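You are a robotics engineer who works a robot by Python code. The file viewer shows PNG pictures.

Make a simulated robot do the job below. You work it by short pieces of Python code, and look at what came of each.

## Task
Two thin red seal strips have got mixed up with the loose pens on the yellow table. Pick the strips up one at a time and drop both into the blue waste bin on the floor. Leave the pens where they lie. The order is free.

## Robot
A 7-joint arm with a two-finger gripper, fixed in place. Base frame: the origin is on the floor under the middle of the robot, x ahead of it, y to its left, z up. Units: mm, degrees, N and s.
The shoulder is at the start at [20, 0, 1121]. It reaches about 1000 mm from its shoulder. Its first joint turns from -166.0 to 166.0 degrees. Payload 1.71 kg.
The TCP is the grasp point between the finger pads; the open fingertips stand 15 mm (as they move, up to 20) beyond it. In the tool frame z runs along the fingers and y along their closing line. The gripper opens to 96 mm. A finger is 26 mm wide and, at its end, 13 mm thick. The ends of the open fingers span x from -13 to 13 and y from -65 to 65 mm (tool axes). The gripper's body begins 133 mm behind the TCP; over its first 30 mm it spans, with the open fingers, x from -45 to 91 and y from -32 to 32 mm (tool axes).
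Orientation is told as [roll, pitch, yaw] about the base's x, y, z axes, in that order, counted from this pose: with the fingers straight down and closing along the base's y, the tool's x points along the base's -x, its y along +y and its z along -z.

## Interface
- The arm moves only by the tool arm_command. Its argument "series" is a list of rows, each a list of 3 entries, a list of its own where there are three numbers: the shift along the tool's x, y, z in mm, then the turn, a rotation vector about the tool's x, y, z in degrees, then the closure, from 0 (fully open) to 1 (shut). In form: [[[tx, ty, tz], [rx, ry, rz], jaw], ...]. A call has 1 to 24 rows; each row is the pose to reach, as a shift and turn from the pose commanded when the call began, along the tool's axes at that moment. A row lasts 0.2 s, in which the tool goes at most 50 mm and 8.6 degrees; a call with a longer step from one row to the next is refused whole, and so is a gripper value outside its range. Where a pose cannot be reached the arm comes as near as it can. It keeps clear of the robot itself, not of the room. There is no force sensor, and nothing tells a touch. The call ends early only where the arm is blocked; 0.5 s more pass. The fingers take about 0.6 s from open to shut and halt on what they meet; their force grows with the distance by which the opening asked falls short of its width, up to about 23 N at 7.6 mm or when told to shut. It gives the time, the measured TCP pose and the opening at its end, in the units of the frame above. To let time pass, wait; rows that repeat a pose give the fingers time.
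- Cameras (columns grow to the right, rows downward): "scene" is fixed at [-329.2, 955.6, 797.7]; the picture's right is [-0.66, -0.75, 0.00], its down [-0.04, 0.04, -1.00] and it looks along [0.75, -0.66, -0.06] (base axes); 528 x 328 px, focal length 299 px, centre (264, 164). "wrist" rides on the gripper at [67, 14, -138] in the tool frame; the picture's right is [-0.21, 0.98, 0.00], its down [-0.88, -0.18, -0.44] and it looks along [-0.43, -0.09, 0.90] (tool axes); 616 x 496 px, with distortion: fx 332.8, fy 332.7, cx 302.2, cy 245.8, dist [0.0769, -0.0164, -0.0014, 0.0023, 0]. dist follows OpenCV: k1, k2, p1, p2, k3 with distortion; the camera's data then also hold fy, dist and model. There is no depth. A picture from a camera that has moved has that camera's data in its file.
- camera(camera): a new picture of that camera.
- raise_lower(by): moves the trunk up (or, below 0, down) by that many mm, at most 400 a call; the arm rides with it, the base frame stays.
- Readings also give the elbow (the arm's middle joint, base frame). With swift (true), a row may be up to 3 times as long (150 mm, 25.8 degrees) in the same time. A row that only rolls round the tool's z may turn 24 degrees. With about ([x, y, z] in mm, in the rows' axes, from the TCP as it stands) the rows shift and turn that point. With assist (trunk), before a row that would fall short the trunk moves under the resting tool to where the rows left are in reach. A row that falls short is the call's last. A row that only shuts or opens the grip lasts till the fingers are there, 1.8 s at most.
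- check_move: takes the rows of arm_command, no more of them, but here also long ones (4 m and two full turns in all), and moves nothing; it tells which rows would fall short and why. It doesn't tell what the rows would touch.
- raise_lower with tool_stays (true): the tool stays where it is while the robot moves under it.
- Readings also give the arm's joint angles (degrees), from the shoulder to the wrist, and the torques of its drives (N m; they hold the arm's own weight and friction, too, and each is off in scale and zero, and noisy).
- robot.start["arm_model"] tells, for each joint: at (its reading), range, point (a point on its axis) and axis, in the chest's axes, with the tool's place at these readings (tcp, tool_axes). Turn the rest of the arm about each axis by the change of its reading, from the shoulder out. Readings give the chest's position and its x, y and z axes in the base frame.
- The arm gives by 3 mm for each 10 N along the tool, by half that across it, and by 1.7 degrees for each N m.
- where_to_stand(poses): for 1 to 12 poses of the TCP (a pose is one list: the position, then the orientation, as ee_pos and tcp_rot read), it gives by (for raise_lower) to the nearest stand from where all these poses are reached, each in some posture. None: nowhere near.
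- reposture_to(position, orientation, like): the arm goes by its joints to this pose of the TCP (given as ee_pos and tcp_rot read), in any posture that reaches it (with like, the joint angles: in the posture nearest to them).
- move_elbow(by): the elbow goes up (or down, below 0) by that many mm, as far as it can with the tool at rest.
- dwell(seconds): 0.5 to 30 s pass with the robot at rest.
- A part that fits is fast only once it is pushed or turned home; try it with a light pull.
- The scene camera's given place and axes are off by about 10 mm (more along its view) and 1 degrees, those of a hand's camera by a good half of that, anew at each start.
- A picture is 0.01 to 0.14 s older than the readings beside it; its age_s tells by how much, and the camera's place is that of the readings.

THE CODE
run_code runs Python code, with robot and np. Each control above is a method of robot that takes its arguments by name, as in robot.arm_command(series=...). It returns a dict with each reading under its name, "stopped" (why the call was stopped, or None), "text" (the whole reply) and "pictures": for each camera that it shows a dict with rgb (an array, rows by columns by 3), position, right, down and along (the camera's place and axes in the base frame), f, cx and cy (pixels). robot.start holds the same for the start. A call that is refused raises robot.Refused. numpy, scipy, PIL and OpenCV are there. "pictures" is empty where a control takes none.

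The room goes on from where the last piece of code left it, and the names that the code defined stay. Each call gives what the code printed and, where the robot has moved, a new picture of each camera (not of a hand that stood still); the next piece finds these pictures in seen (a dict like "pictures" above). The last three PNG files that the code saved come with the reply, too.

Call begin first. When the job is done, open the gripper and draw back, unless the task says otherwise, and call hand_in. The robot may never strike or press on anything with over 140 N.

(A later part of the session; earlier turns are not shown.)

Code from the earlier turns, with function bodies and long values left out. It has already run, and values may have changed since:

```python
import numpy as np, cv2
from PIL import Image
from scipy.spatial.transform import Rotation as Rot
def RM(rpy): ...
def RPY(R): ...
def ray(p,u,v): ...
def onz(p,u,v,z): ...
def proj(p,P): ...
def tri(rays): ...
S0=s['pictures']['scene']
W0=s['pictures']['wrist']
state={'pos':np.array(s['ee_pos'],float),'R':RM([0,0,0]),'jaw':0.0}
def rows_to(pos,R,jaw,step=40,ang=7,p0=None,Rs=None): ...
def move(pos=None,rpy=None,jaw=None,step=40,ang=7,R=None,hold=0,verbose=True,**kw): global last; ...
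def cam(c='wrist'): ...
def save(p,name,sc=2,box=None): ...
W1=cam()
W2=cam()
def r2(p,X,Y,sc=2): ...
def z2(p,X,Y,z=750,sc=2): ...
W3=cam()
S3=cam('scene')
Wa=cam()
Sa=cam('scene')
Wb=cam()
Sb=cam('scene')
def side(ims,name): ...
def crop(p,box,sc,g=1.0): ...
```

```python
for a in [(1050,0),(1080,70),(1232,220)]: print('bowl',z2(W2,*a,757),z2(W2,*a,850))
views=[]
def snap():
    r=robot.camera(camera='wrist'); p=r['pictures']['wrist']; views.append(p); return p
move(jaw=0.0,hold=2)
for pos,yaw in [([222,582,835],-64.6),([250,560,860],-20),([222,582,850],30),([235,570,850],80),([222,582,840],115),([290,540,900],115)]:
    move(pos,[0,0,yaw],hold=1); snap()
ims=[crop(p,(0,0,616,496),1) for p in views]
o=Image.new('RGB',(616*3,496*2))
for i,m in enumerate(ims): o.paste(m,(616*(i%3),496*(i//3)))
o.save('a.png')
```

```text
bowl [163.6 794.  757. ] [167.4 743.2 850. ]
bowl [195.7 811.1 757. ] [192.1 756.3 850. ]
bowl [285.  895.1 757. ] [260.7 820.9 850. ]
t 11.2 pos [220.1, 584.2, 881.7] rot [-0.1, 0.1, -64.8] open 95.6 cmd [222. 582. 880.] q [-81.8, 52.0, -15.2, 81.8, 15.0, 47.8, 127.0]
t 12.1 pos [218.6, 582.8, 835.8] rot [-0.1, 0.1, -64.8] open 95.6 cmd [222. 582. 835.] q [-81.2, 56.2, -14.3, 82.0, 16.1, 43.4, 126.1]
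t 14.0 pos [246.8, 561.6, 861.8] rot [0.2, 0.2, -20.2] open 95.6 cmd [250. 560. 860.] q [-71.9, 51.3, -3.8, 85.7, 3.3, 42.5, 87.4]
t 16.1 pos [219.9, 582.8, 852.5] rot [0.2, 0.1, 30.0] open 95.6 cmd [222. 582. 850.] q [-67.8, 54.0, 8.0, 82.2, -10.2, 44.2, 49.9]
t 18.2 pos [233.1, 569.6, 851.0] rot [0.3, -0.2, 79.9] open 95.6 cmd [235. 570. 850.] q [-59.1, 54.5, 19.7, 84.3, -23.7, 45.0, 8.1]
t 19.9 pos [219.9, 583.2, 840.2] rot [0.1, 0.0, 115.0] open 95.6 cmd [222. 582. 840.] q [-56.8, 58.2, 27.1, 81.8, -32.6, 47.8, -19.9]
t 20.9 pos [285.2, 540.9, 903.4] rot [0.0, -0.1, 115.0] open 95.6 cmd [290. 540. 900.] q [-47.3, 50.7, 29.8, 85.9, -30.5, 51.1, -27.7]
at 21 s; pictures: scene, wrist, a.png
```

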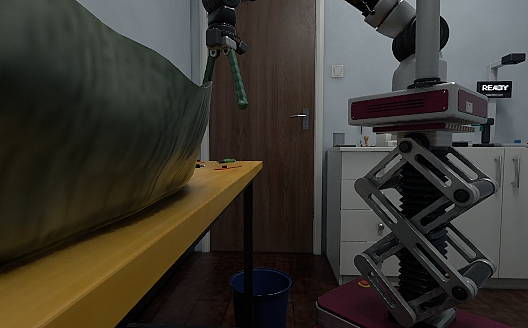

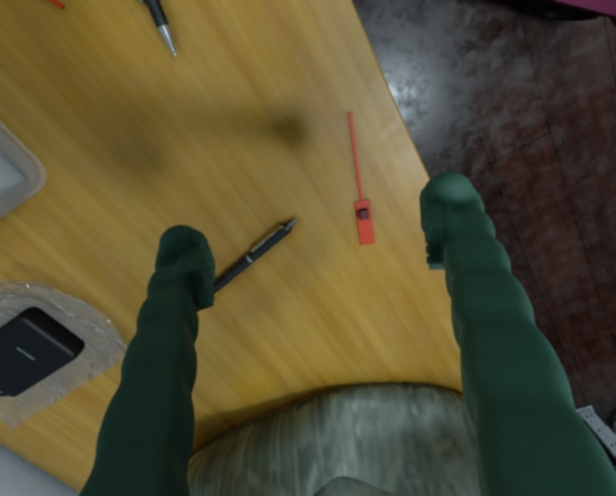

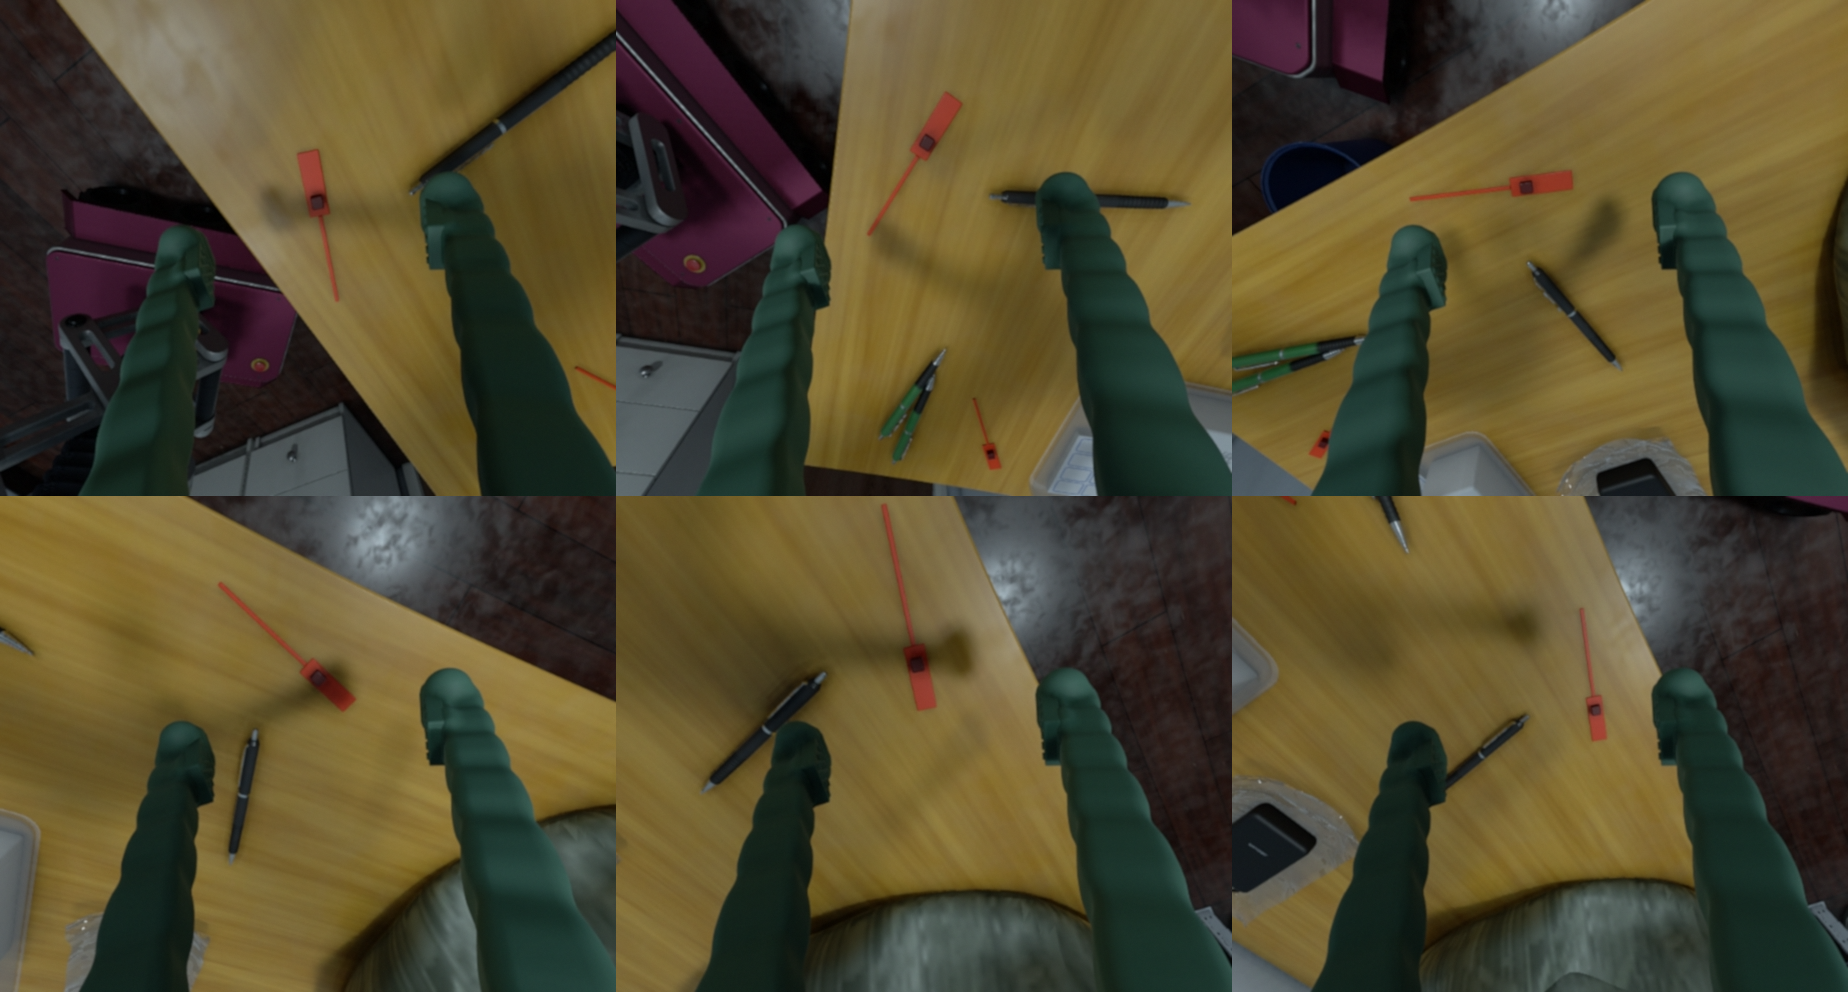

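```python
from scipy.optimize import least_squares
obs=[]
M=[dict(tailB=(337,300),endB=(308,151.5),headB=(317.5,202),neckB=(320,215.5),pen3=(411,192),tailA=(575,368)),
dict(tailB=(869,234),endB=(954.5,97.5),headB=(927,143),neckB=(919,155.5),pen3=(990,196),pen3t=(1189,204),tailA=(974,398),headA=(990,454),endA=(995,468),pen2b=(946,348)),
dict(tailB=(1410,199),endB=(1572,180),headB=(1526,187),neckB=(1510,188),pen3=(1529,262),pen3t=(1620,368)),
dict(tailB=(220,584),endB=(349.5,705),headB=(318,678),neckB=(306,665),pen3=(255,729),pen3t=(231,863),pen2b=(35,655)),
dict(tailB=(884,505),endB=(926,708.5),headB=(917,664),neckB=(914,646),pen3=(825,673),pen3t=(703,792)),
dict(tailB=(1582,608),endB=(1599,739.5),headB=(1595,709),neckB=(1593.5,696),pen3=(1528,714),pen2b=(1408,553),tailA=(1296,503))]
PV=list(views[:6])+[W0,W1,W2,W3]
for i,m in enumerate(M):
    for n,(x,y) in m.items(): obs.append((i,n,x-616*(i%3)-.25,y-496*(i//3)-.25))
M2={6:dict(tailA=(1100,31),endA=(990,337),headA=(1019,266),corner=(530,141),pen1=(783,217),pen2=(800,101)),
7:dict(tailA=(681,328),endA=(659,502),headA=(665,460),corner=(317,377),pen1=(499,429),pen2=(495,361),pen2b=(680,186)),
8:dict(tailA=(570,611),endA=(563,728),headA=(565,702),pen1=(424,682),pen2=(419,636),pen2b=(556,526),tailB=(518,329),headB=(631,238),endB=(680,197),neckB=(616,250),pen3=(682,333)),
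9:dict(tailB=(666,547),headB=(631,371),endB=(616,285),neckB=(637,395),pen3=(788,356),corner=(866,936),headA=(1219,741),pen3t=(1188,42))}
for i,m in M2.items():
    for n,(x,y) in m.items(): obs.append((i,n,x/2-.25,y/2-.25))
def corr(p,c,e=None):
    A=np.stack([p['right'],p['down'],p['along']],1).astype(float)
    q=dict(p); q['position']=np.array(p['position'])+A@c[:3]+(0 if e is None else e[:3])
    B=A@Rot.from_rotvec(c[3:6],degrees=True).as_matrix()
    if e is not None: B=Rot.from_rotvec(e[3:],degrees=True).as_matrix()@B
    q['right'],q['down'],q['along']=B.T; return q
def BA(PV,obs):
    names=sorted({o[1] for o in obs})
    X0=np.array([tri([ray(PV[i],u,v) for i,n,u,v in obs if n==k])[0] for k in names])
    nv=len(PV)
    def f(x):
        c=x[:6];E=x[6:6+6*nv].reshape(-1,6);X=x[6+6*nv:].reshape(-1,3)
        Q=[corr(p,c,e) for p,e in zip(PV,E)]
        res=[(proj(Q[i],X[names.index(n)])[0]-[u,v])/0.6 for i,n,u,v in obs]
        return np.concatenate([np.ravel(res),c[:3]/5,c[3:]/0.6,(E[:,:3]/1.0).ravel(),(E[:,3:]/0.15).ravel()])
    sol=least_squares(f,np.concatenate([np.zeros(6+6*nv),X0.ravel()]),loss='soft_l1')
    x=sol.x; C=np.linalg.inv(sol.jac.T@sol.jac); sd=np.sqrt(np.diag(C))
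    print('cam',np.round(x[:6],2).tolist(),np.round(sd[:6],2).tolist()); print('rms px',np.sqrt(np.mean(sol.fun[:2*len(obs)]**2))*.6)
    print(x[6:6+6*nv].reshape(-1,6))
    X=dict(zip(names,x[6+6*nv:].reshape(-1,3)))
    for k,sdv in zip(names,sd[6+6*nv:].reshape(-1,3)): print(k,X[k],sdv)
    return x[:6],X
CC,LM=BA(PV,obs)
```

```text
cam [-2.96, 4.46, 1.79, -0.46, -0.38, -0.33] [0.74, 2.73, 5.17, 0.16, 0.17, 0.18]
rms px 0.34155644230546084
[[-0.3 -0.1 -0.5  0.   0.  -0. ]
 [ 0.2 -0.  -0.1  0.   0.1  0.2]
 [-0.5  0.3  0.2  0.2 -0.   0. ]
 [ 0.2  0.3  0.5 -0.  -0.1 -0. ]
 [ 0.1 -0.4  0.3 -0.  -0.  -0.1]
 [-0.2  0.   0.2  0.   0.   0. ]
 [-0.1 -0.  -0.1 -0.   0.  -0. ]
 [ 0.4 -0.1  0.  -0.  -0.   0.1]
 [ 0.5 -0.4 -0.5 -0.  -0.  -0. ]
 [-0.2  0.5 -0.2 -0.  -0.1 -0. ]]
corner [456.6 259.2 760.1] [1.3 1.3 6. ]
endA [581.9 450.  760.9] [1.4 1.3 6. ]
endB [214.1 603.4 757.9] [0.6 0.6 6. ]
headA [551.2 458.8 763.9] [1.2 1.2 5.9]
headB [228.1 573.8 761.8] [0.5 0.5 6. ]
neckB [232.8 563.7 758.5] [0.5 0.5 6. ]
pen1 [507.7 359.7 766.6] [1.2 1.1 6. ]
pen2 [466.6 369.4 765. ] [1.1 1.  6. ]
pen2b [396.5 491.9 761.9] [0.9 0.8 5.9]
pen3 [285.8 593.8 760.5] [0.6 0.6 6. ]
pen3t [367.5 710.8 759.8] [1.3 1.1 6. ]
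tailA [470.5 482.1 760.2] [1.  1.  5.9]
tailB [264.  497.5 758.2] [0.5 0.6 6. ]
at 21 s; pictures: none, as the robot has not moved
```

```python
def goto(pos,rpy=None,jaw=None,tol=0.8,it=3,**kw):
    # move, then trim the command so that the measured pose equals pos
    global off
    pos=np.array(pos,float)
    r=move(pos+off,rpy,jaw,hold=1,verbose=False,**kw)
    for k in range(it):
        e=pos-np.array(r['ee_pos'])
        if r['stopped'] or np.linalg.norm(e)<tol: break
        off=off+np.clip(e,-5,5)*0.8
        r=move(pos+off,hold=1,verbose=False)
    print('t',r['t'],'pos',r['ee_pos'],'rot',r['tcp_rot'],'open',r['opening'],'off',off,'q',r['joint angles'],'tq',r['joint torques'])
    return r
off=np.array([2.,-1,-1])
r=goto([228,574,850],[0,0,115.2],jaw=0.7)
r=goto([228,574,800])
W=cam();S=cam('scene');Wc=corr(W,CC)
def mark(p,pts,box,sc,g=0.8):
    im=np.array(crop(p,box,sc,g))
    for P in pts:
        u,v=proj(p,P)[0]; cv2.drawMarker(im,(int((u+.5-box[0])*sc),int((v+.5-box[1])*sc)),(255,255,255),cv2.MARKER_CROSS,14,1)
    return Image.fromarray(im)
tcp=np.array(r['ee_pos'])
side([mark(Wc,[tcp,tcp-[0,0,20],LM['headB'],LM['endB'],LM['neckB']],(220,100,420,340),4),crop(S,(185,110,265,190),10,.6)],'a.png')
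```

```text
t 23.6 pos [228.7, 574.3, 849.3] rot [0.1, -0.2, 115.0] open 28.4 off [ 2.6  0.8 -3.6] q [-55.5, 56.5, 27.0, 83.7, -32.2, 47.1, -20.8] tq [-1.58, -25.68, 2.15, -6.13, -0.09, 0.08, -0.23]
t 26.4 pos [227.3, 573.9, 800.1] rot [0.1, -0.2, 115.0] open 28.4 off [ 0.8 -1.2 -1.7] q [-56.2, 61.3, 25.8, 82.9, -34.8, 43.4, -19.1] tq [-1.77, -26.22, 2.37, -5.93, -0.1, 0.01, -0.07]
at 26 s; pictures: scene, wrist, a.png
```

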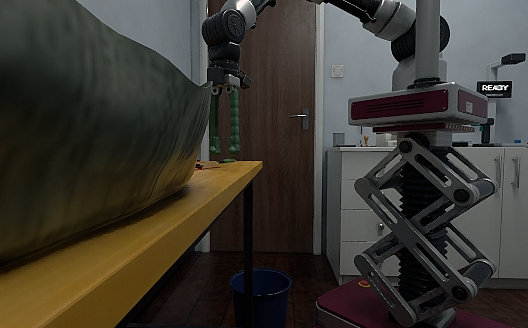

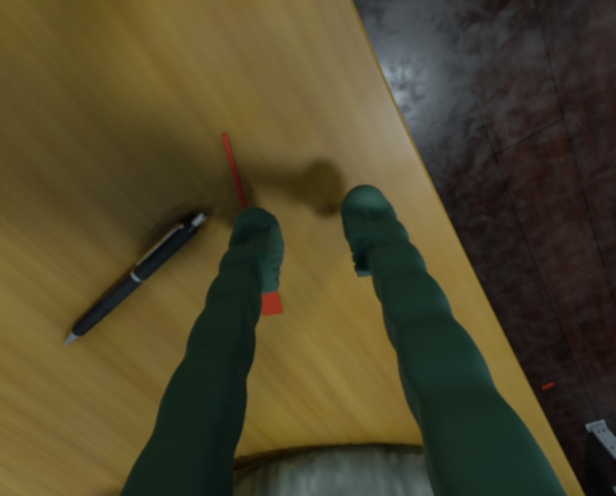

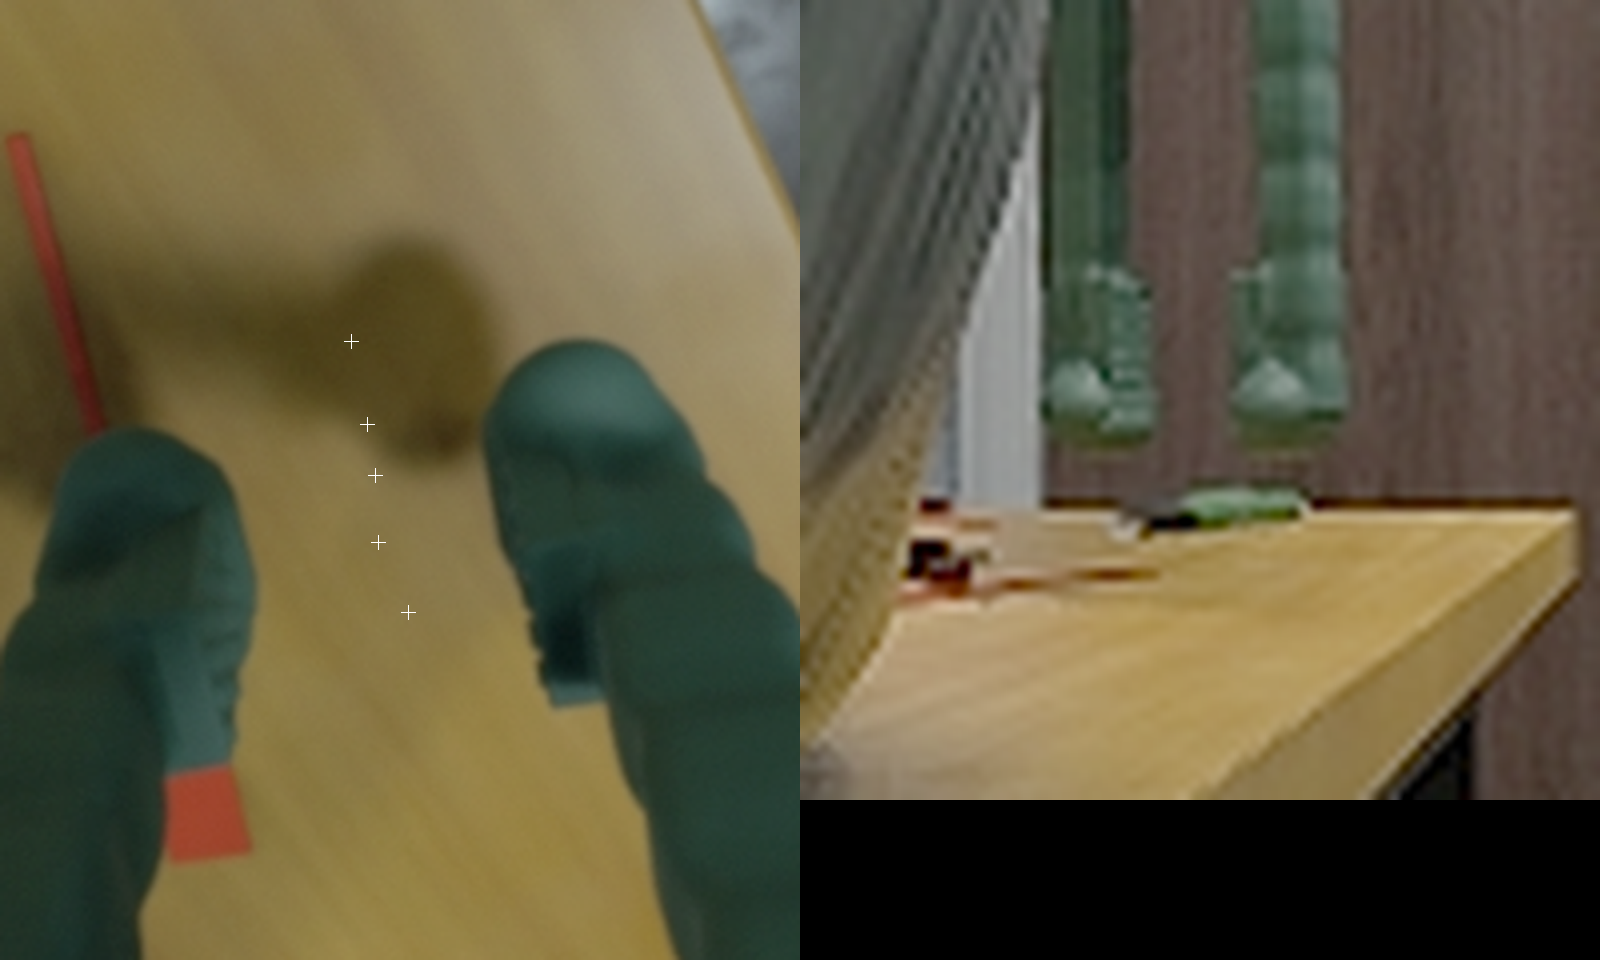

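```python
Wmoved=W
r=move([228,574,850]+off,jaw=0.7,hold=1)
r=move(jaw=0.0,hold=2)
W=cam();S=cam('scene');Wc=corr(W,CC)
mark(Wc,list(LM.values()),(0,0,616,496),2).save('a.png')
side([crop(S0,(185,140,265,190),10,.6),crop(S,(185,140,265,190),10,.6)],'b.png')
crop(Wmoved,(500,340,616,460),6,.6).save('c.png')
```

```text
t 27.4 pos [226.9, 573.1, 849.6] rot [0.0, -0.2, 115.0] open 28.4 cmd [228.8 572.8 848.3] q [-55.1, 56.3, 27.7, 84.1, -32.8, 47.3, -20.2]
t 28.5 pos [226.5, 573.5, 849.8] rot [0.1, 0.1, 115.0] open 95.6 cmd [228.8 572.8 848.3] q [-55.4, 56.5, 27.6, 83.7, -32.9, 47.8, -20.1]
at 29 s; pictures: scene, wrist, a.png, b.png, c.png
```

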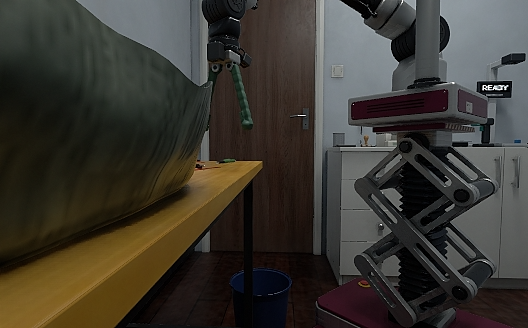

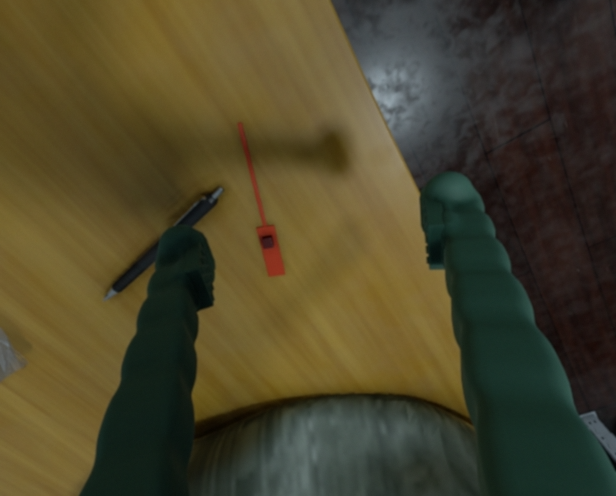

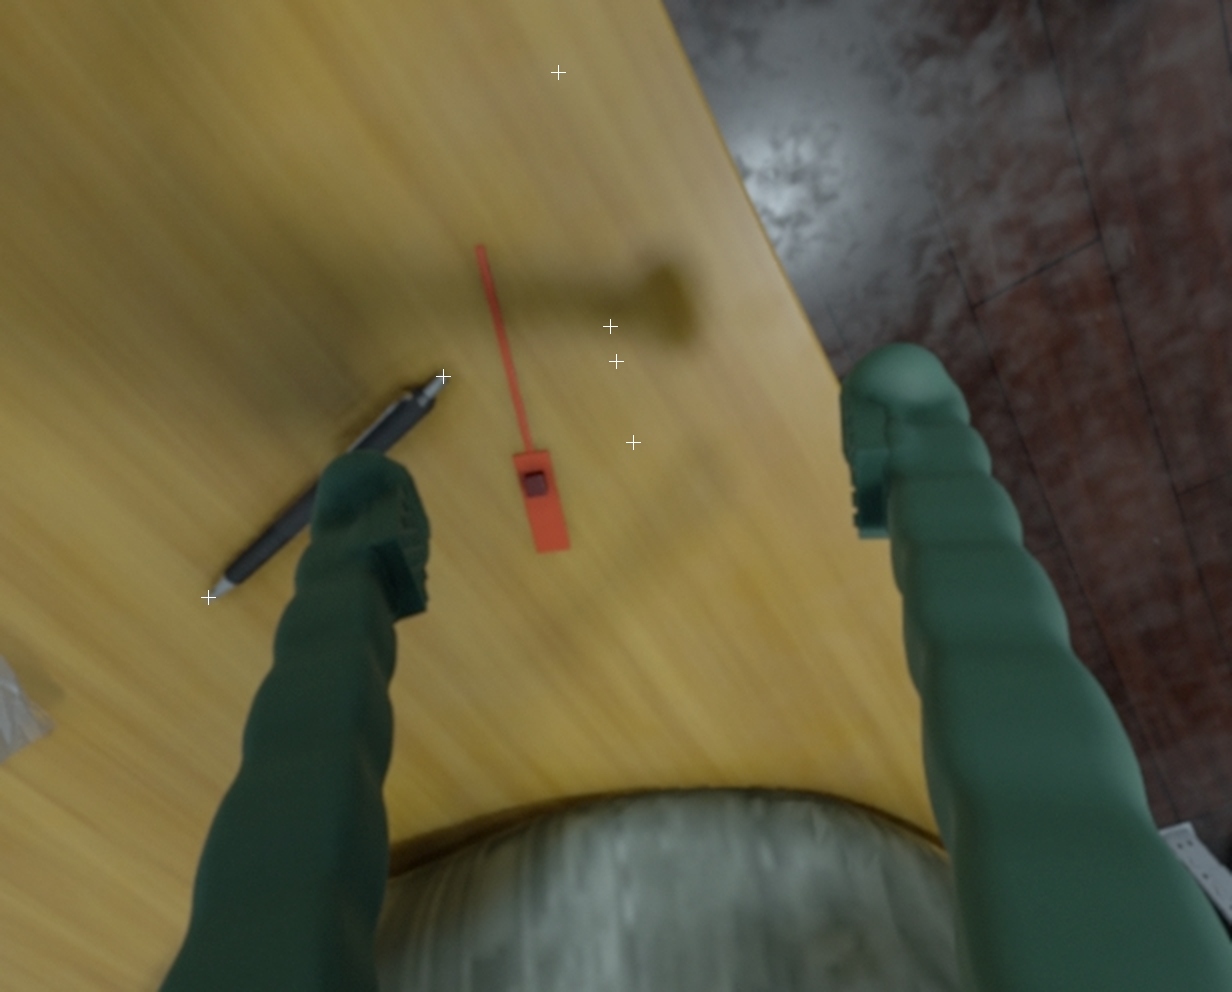

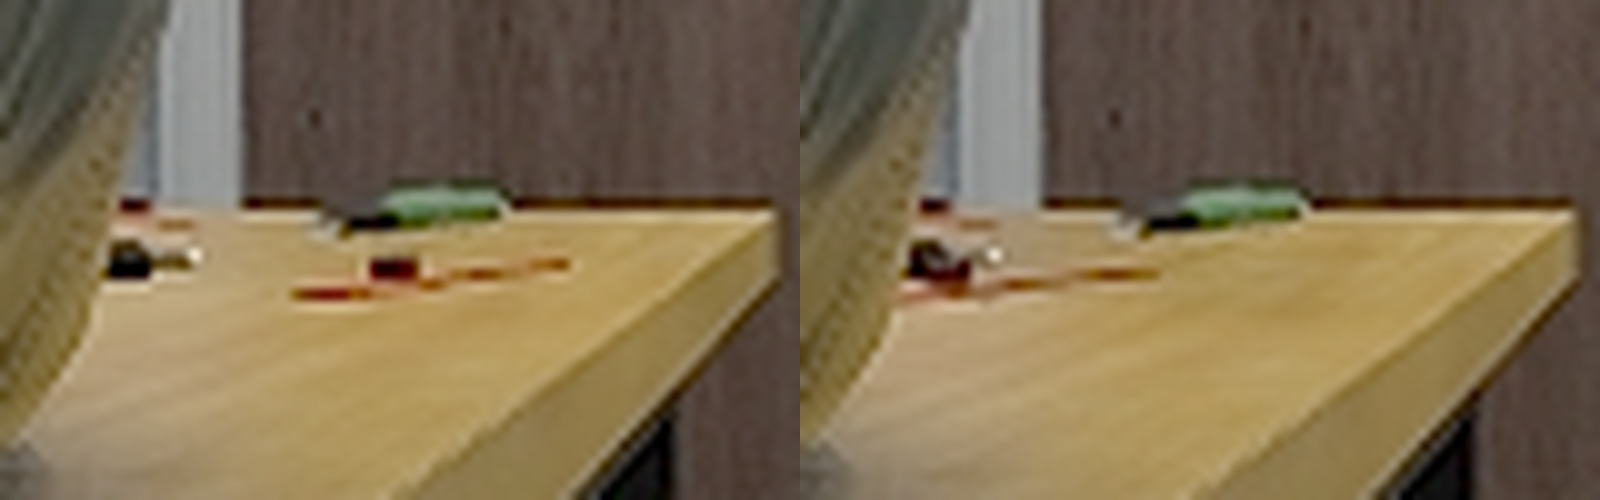

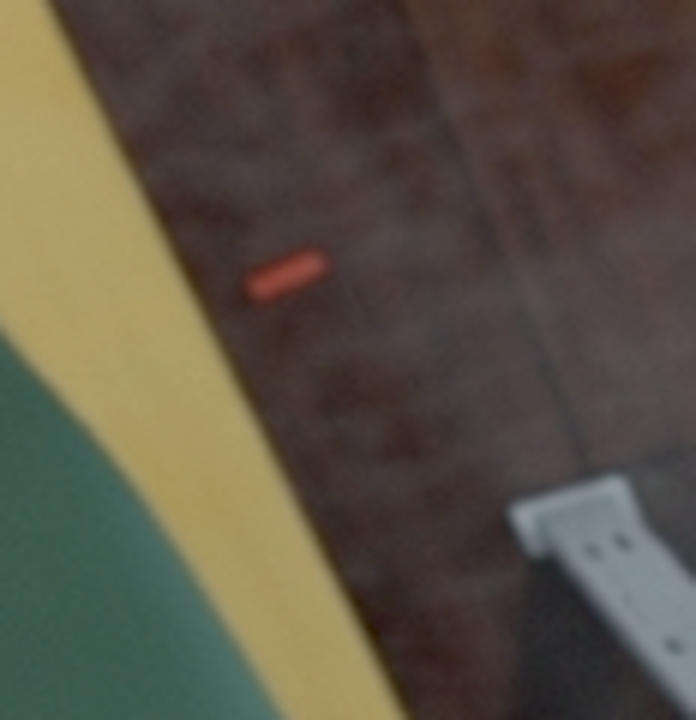

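```python
hB=z2(Wc,535,483,762.5); eB=z2(Wc,553,550,758); tB=z2(Wc,480,245,758.2); nB=z2(Wc,531,453,758.4)
print(hB,eB,tB,nB,'yaw',np.degrees(np.arctan2(*(eB-tB)[[1,0]])))
fl=onz(corr(Wmoved,CC),548,385.5,5); print('floor bit',fl,[proj(corr(p,CC),fl)[0] for p in views])
yawB=float(np.degrees(np.arctan2(*(eB-tB)[[1,0]])))
r=goto([hB[0],hB[1],850],[0,0,yawB],jaw=0.7)
r=goto([hB[0],hB[1],800])
W=cam();S=cam('scene');Wc=corr(W,CC)
tcp=np.array(r['ee_pos'])
side([mark(Wc,[tcp,tcp-[0,0,20],hB,eB,nB],(220,100,420,340),4),crop(S,(165,110,245,190),10,.6)],'a.png')
```

```text
[246.7 626.5 762.5] [234.1 656.8 758. ] [279.6 548.5 758.2] [250.5 616.5 758.4] yaw 112.80575190639048
floor bit [-886.8 1339.     5. ] [array([544.2, 573.6]), array([ -470.2, 19865.9]), array([ 658.4, -119.5]), array([767.7, 201.5]), array([539.3, 375.6]), array([539.2, 372.4])]
t 30.9 pos [247.8, 627.6, 849.4] rot [0.0, 0.0, 112.8] open 28.7 off [ 2.4  0.6 -1.6] q [-58.0, 63.5, 27.8, 66.9, -31.3, 56.4, -23.2] tq [-1.49, -26.59, 2.69, -7.38, -0.13, 0.01, -0.19]
t 33.7 pos [246.5, 624.5, 800.4] rot [0.0, 0.0, 112.8] open 28.7 off [ 0.2 -1.6 -1.9] q [-58.7, 67.7, 26.2, 66.6, -32.4, 52.3, -22.6] tq [-1.7, -28.53, 2.42, -6.69, -0.09, 0.18, -0.25]
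at 34 s; pictures: scene, wrist, a.png
```

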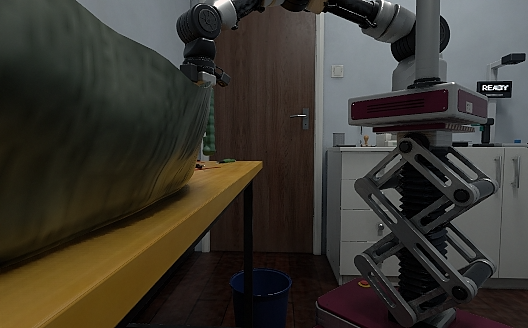

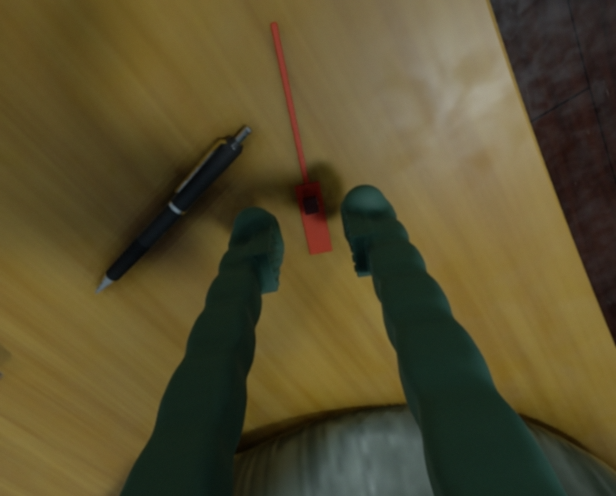

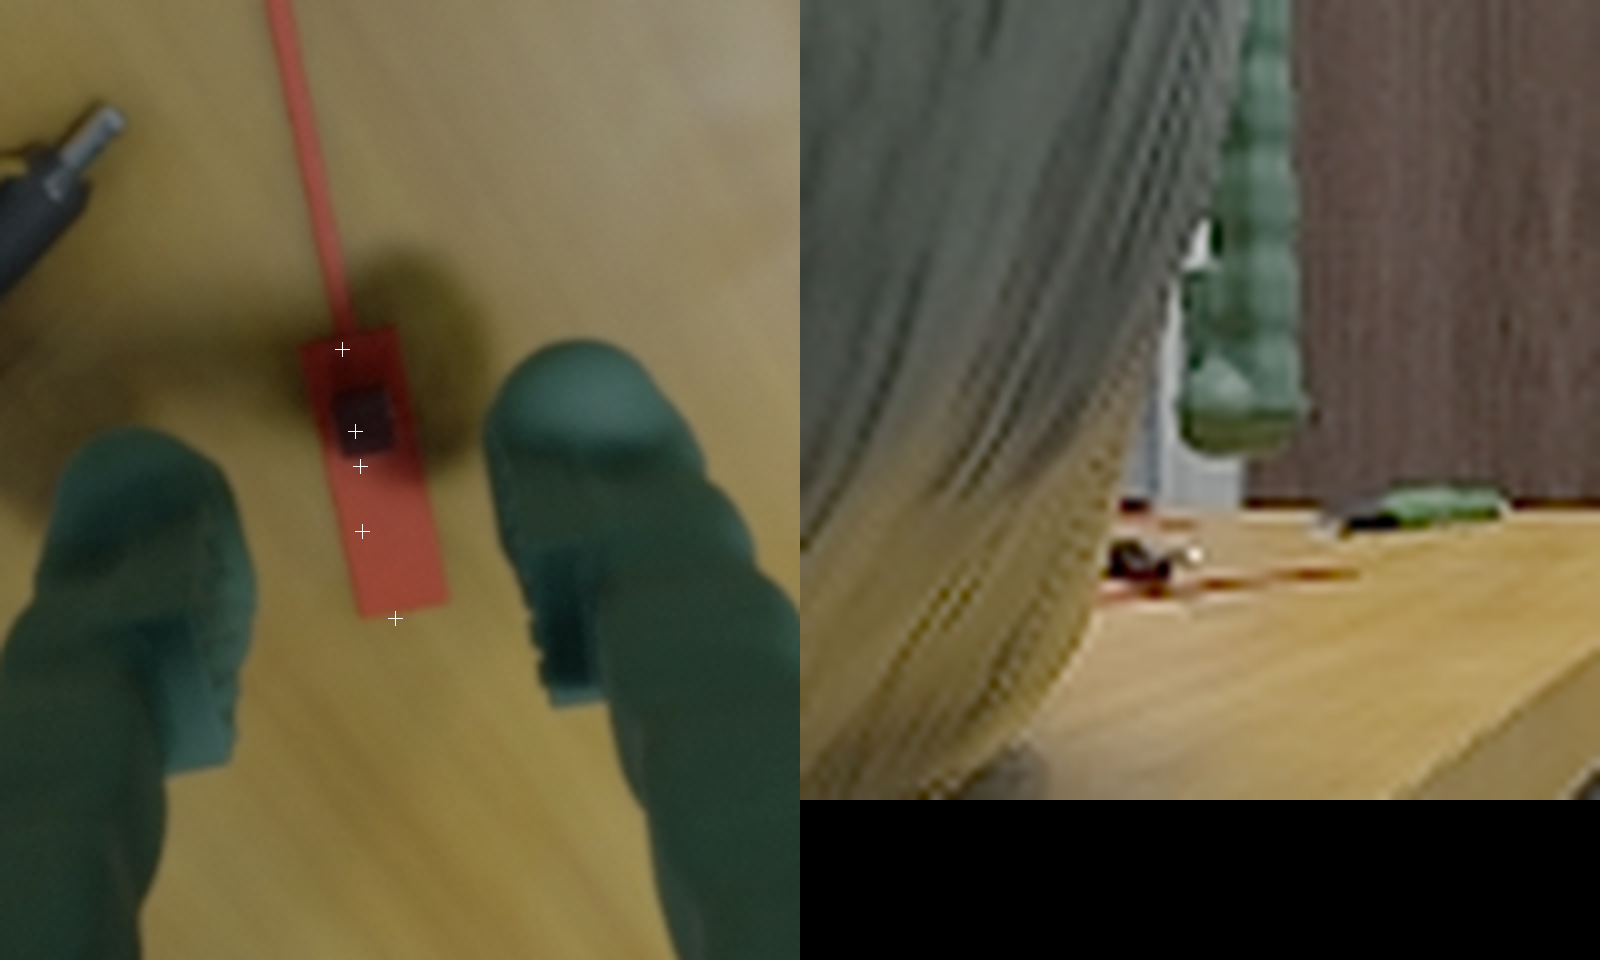

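```python
hB2=onz(Wc,220+364/4-.5,100+422/4-.5,762.5); print(hB2)
def descend(xy,zs,thr=2.5):
    out=[]; t0=None
    for z in zs:
        r=move([xy[0]+off[0],xy[1]+off[1],z+off[2]],hold=1,verbose=False)
        tq=np.array(r['joint torques']); 
        print(z,r['ee_pos'],r['tcp_rot'],r['opening'],tq.tolist())
        out.append((z,cam(),cam('scene')))
        if t0 is None: t0=tq[1]
        if tq[1]-t0>thr or r['stopped']: print('touch'); break
    return out
o=descend(hB2,[788,782,778,775])
side([crop(k[2],(180,140,220,180),10,.6) for k in o],'a.png')
side([crop(k[1],(250,160,380,290),3,.7) for k in o],'b.png')
```

```text
[245.8 624.9 762.5]
788 [245.8, 625.1, 787.4] [0.0, 0.0, 112.8] 28.7 [-2.28, -28.57, 1.59, -6.57, -0.25, -0.08, -0.05]
782 [245.9, 624.0, 781.2] [0.0, 0.0, 112.8] 28.7 [-2.29, -27.57, 2.4, -6.91, -0.2, 0.27, -0.22]
778 [245.8, 624.0, 778.5] [0.0, 0.0, 112.8] 28.7 [-1.55, -27.3, 2.74, -5.92, -0.16, 0.04, -0.07]
775 [243.0, 624.1, 775.1] [0.0, 0.0, 112.8] 28.7 [-2.11, -28.5, 2.09, -6.5, -0.19, 0.08, -0.16]
at 36 s; pictures: scene, wrist, a.png, b.png
```

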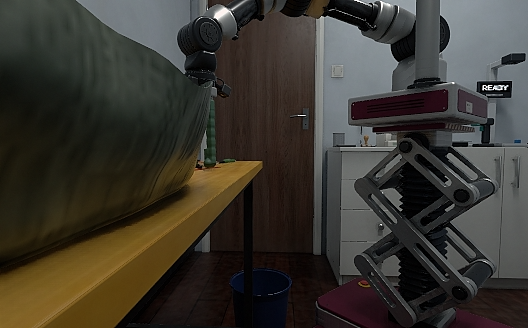

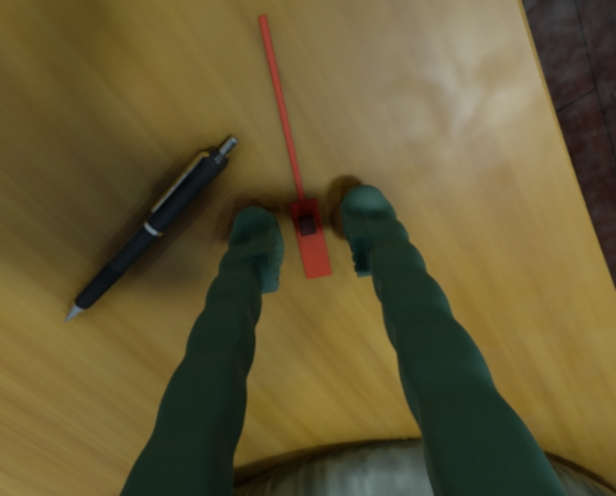

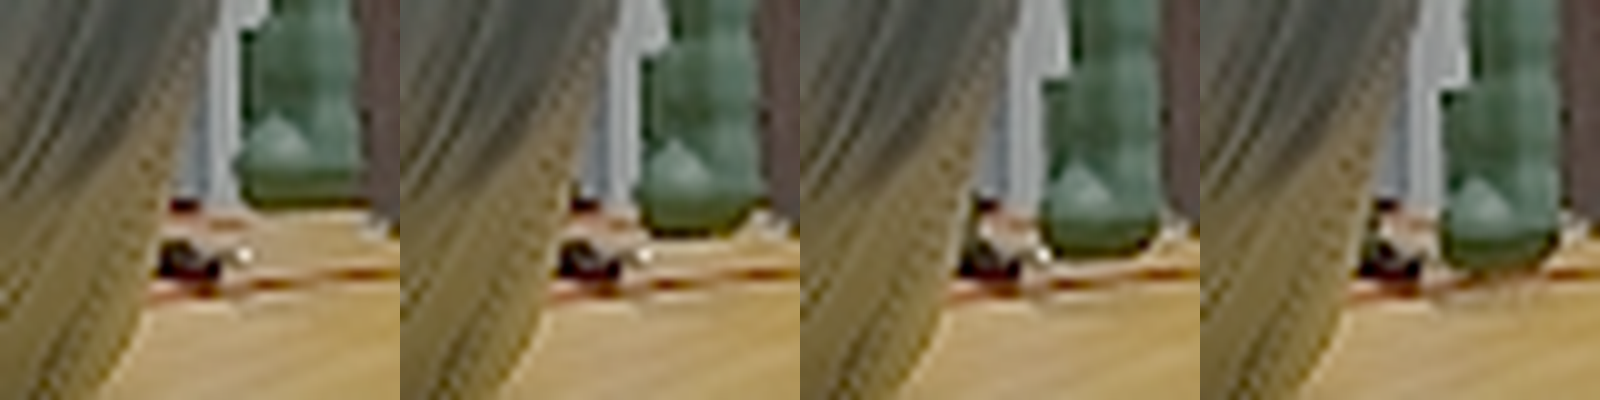

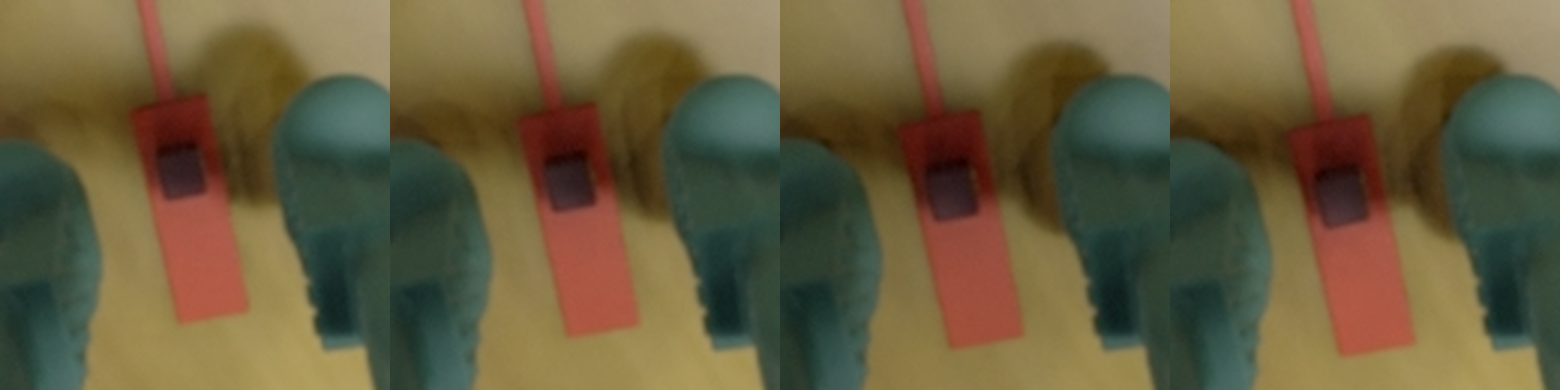

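```python
o=descend(hB2,[773,771.5,770,768.5,767],thr=2.5)
side([crop(k[2],(185,145,217,180),10,.6) for k in o],'a.png')
side([crop(k[1],(260,160,370,290),3,.7) for k in o],'b.png')
```

```text
773 [244.1, 624.9, 772.5] [0.0, 0.0, 112.8] 28.7 [-2.26, -27.4, 2.25, -6.17, -0.1, 0.17, -0.05]
771.5 [244.9, 624.9, 771.3] [0.0, 0.0, 112.8] 28.7 [-2.29, -27.88, 2.27, -6.08, -0.31, 0.12, -0.15]
770 [244.4, 624.8, 769.5] [0.0, 0.0, 112.8] 28.6 [-2.44, -27.23, 2.55, -6.25, -0.21, -0.21, -0.09]
768.5 [244.4, 624.7, 769.4] [0.1, -0.1, 112.8] 28.5 [-1.79, -25.77, 0.83, -5.8, -0.37, -0.11, -0.16]
767 [244.4, 624.7, 769.4] [0.1, -0.1, 112.8] 28.5 [-0.78, -24.36, 0.91, -5.78, -0.44, -0.3, -0.15]
touch
at 39 s; pictures: scene, wrist, a.png, b.png
```

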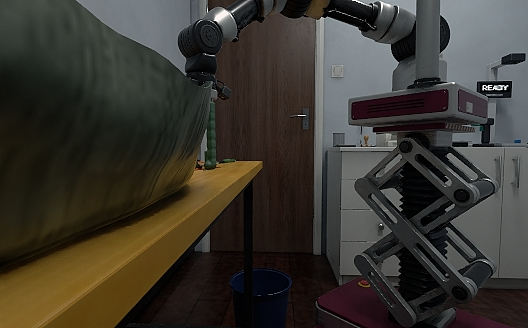

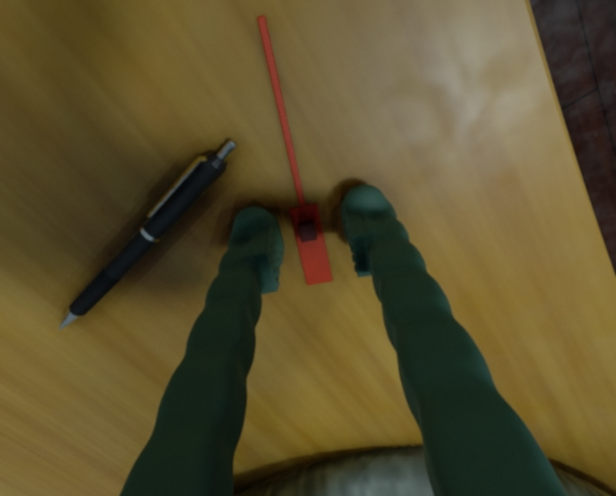

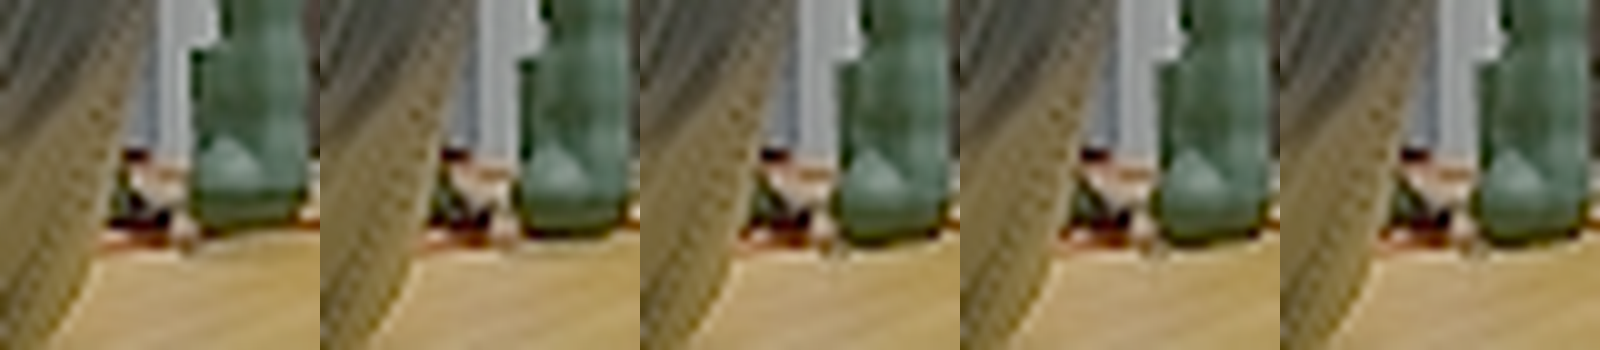

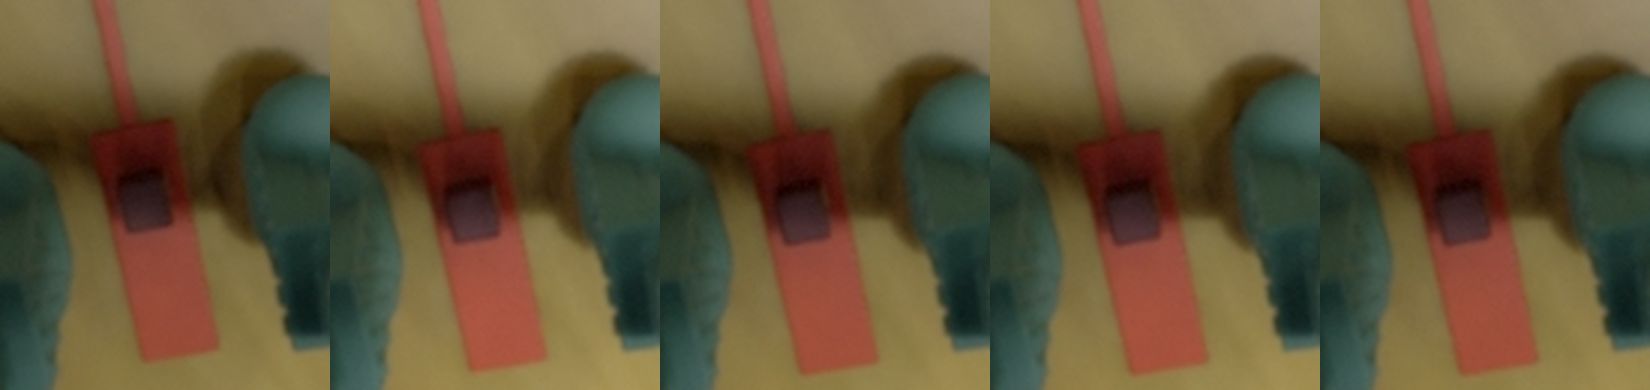

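```python
r=move([hB2[0]+off[0],hB2[1]+off[1],770.3+off[2]],hold=1)
o=[]
for j in [0.8,0.86,0.92,1.0]:
    r=move(jaw=j,hold=1); print(r['joint torques']); o.append((j,cam(),cam('scene')))
side([crop(k[2],(185,145,217,180),12,.6) for k in o],'a.png')
side([crop(k[1],(260,160,370,300),3.6,.7) for k in o],'b.png')
```

```text
t 39.3 pos [244.4, 624.9, 769.4] rot [0.1, 0.0, 112.8] open 28.5 cmd [245.9 623.4 768.4] q [-59.2, 70.5, 25.2, 65.9, -32.9, 50.1, -22.3]
t 40.1 pos [242.3, 624.1, 770.4] rot [0.1, 0.0, 112.8] open 19.2 cmd [245.9 623.4 768.4] q [-59.2, 70.4, 25.3, 66.2, -32.9, 49.9, -22.3]
[-0.72, -27.19, 2.28, -6.13, -0.13, 0.04, -0.08]
t 41.7 pos [242.5, 624.2, 770.4] rot [0.3, -0.1, 112.9] open 12.7 cmd [245.9 623.4 768.4] q [-59.1, 70.5, 25.4, 66.0, -32.8, 50.0, -22.4]
[-2.29, -27.37, 2.81, -6.19, 0.02, 0.15, -0.18]
t 42.4 pos [244.0, 624.0, 770.1] rot [0.3, -0.1, 112.9] open 7.8 cmd [245.9 623.4 768.4] q [-59.1, 70.5, 25.4, 65.9, -32.7, 50.2, -22.5]
[-2.47, -27.43, 1.73, -6.67, -0.19, 0.02, -0.12]
t 43.2 pos [243.8, 624.0, 770.0] rot [-0.1, -0.3, 112.9] open 7.8 cmd [245.9 623.4 768.4] q [-59.1, 70.2, 25.2, 66.5, -32.9, 49.4, -22.1]
[-2.19, -26.92, 2.81, -6.64, -0.17, 0.03, -0.1]
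at 43 s; pictures: scene, wrist, a.png, b.png
```

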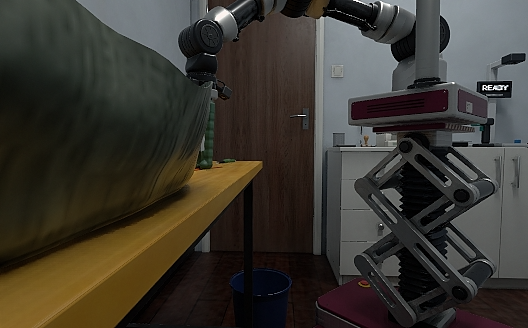

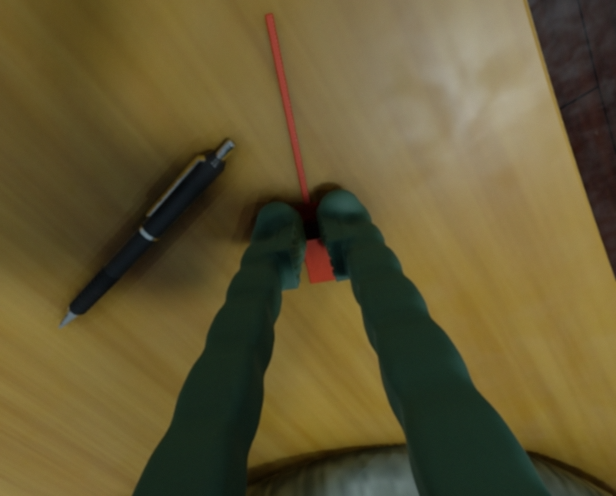

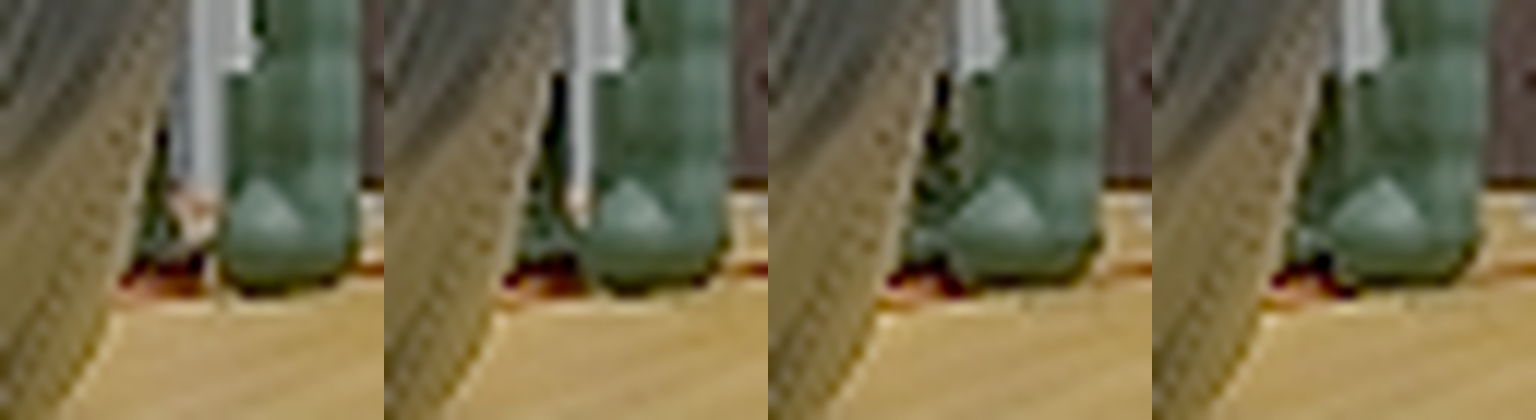

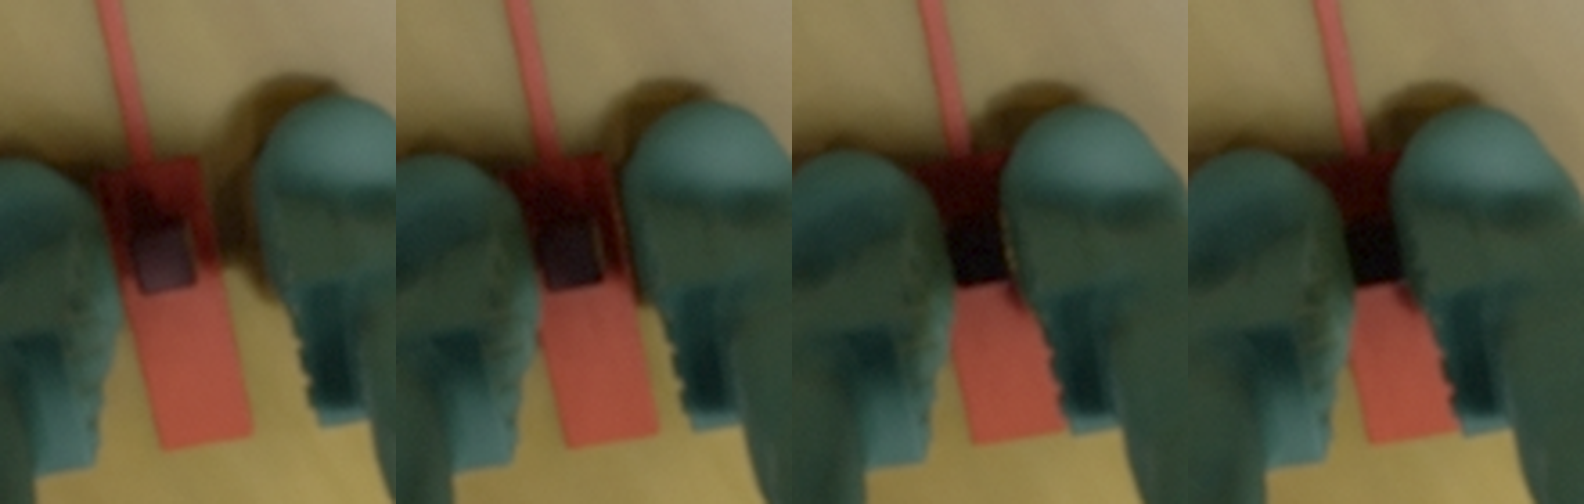

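```python
r=move(state['pos']+[0,0,15],step=4,hold=1); Wa=cam(); Sa=cam('scene')
r=move(state['pos']+[0,0,45],step=10,hold=1); Wb=cam(); Sb=cam('scene')
side([crop(Sa,(175,110,245,180),10,.6),crop(Sb,(175,110,245,180),10,.6)],'a.png')
side([crop(Wa,(220,0,400,320),3,.7),crop(Wb,(220,0,400,320),3,.7)],'b.png')
```

```text
t 44.4 pos [243.6, 623.7, 786.0] rot [-0.2, -0.4, 112.9] open 7.8 cmd [245.9 623.4 783.4] q [-59.0, 68.6, 25.5, 67.4, -32.6, 50.2, -22.1]
t 45.8 pos [243.3, 623.9, 828.7] rot [0.1, 0.1, 112.9] open 7.8 cmd [245.9 623.4 828.4] q [-58.5, 64.6, 26.6, 68.1, -31.2, 54.0, -22.7]
at 46 s; pictures: scene, wrist, a.png, b.png
```

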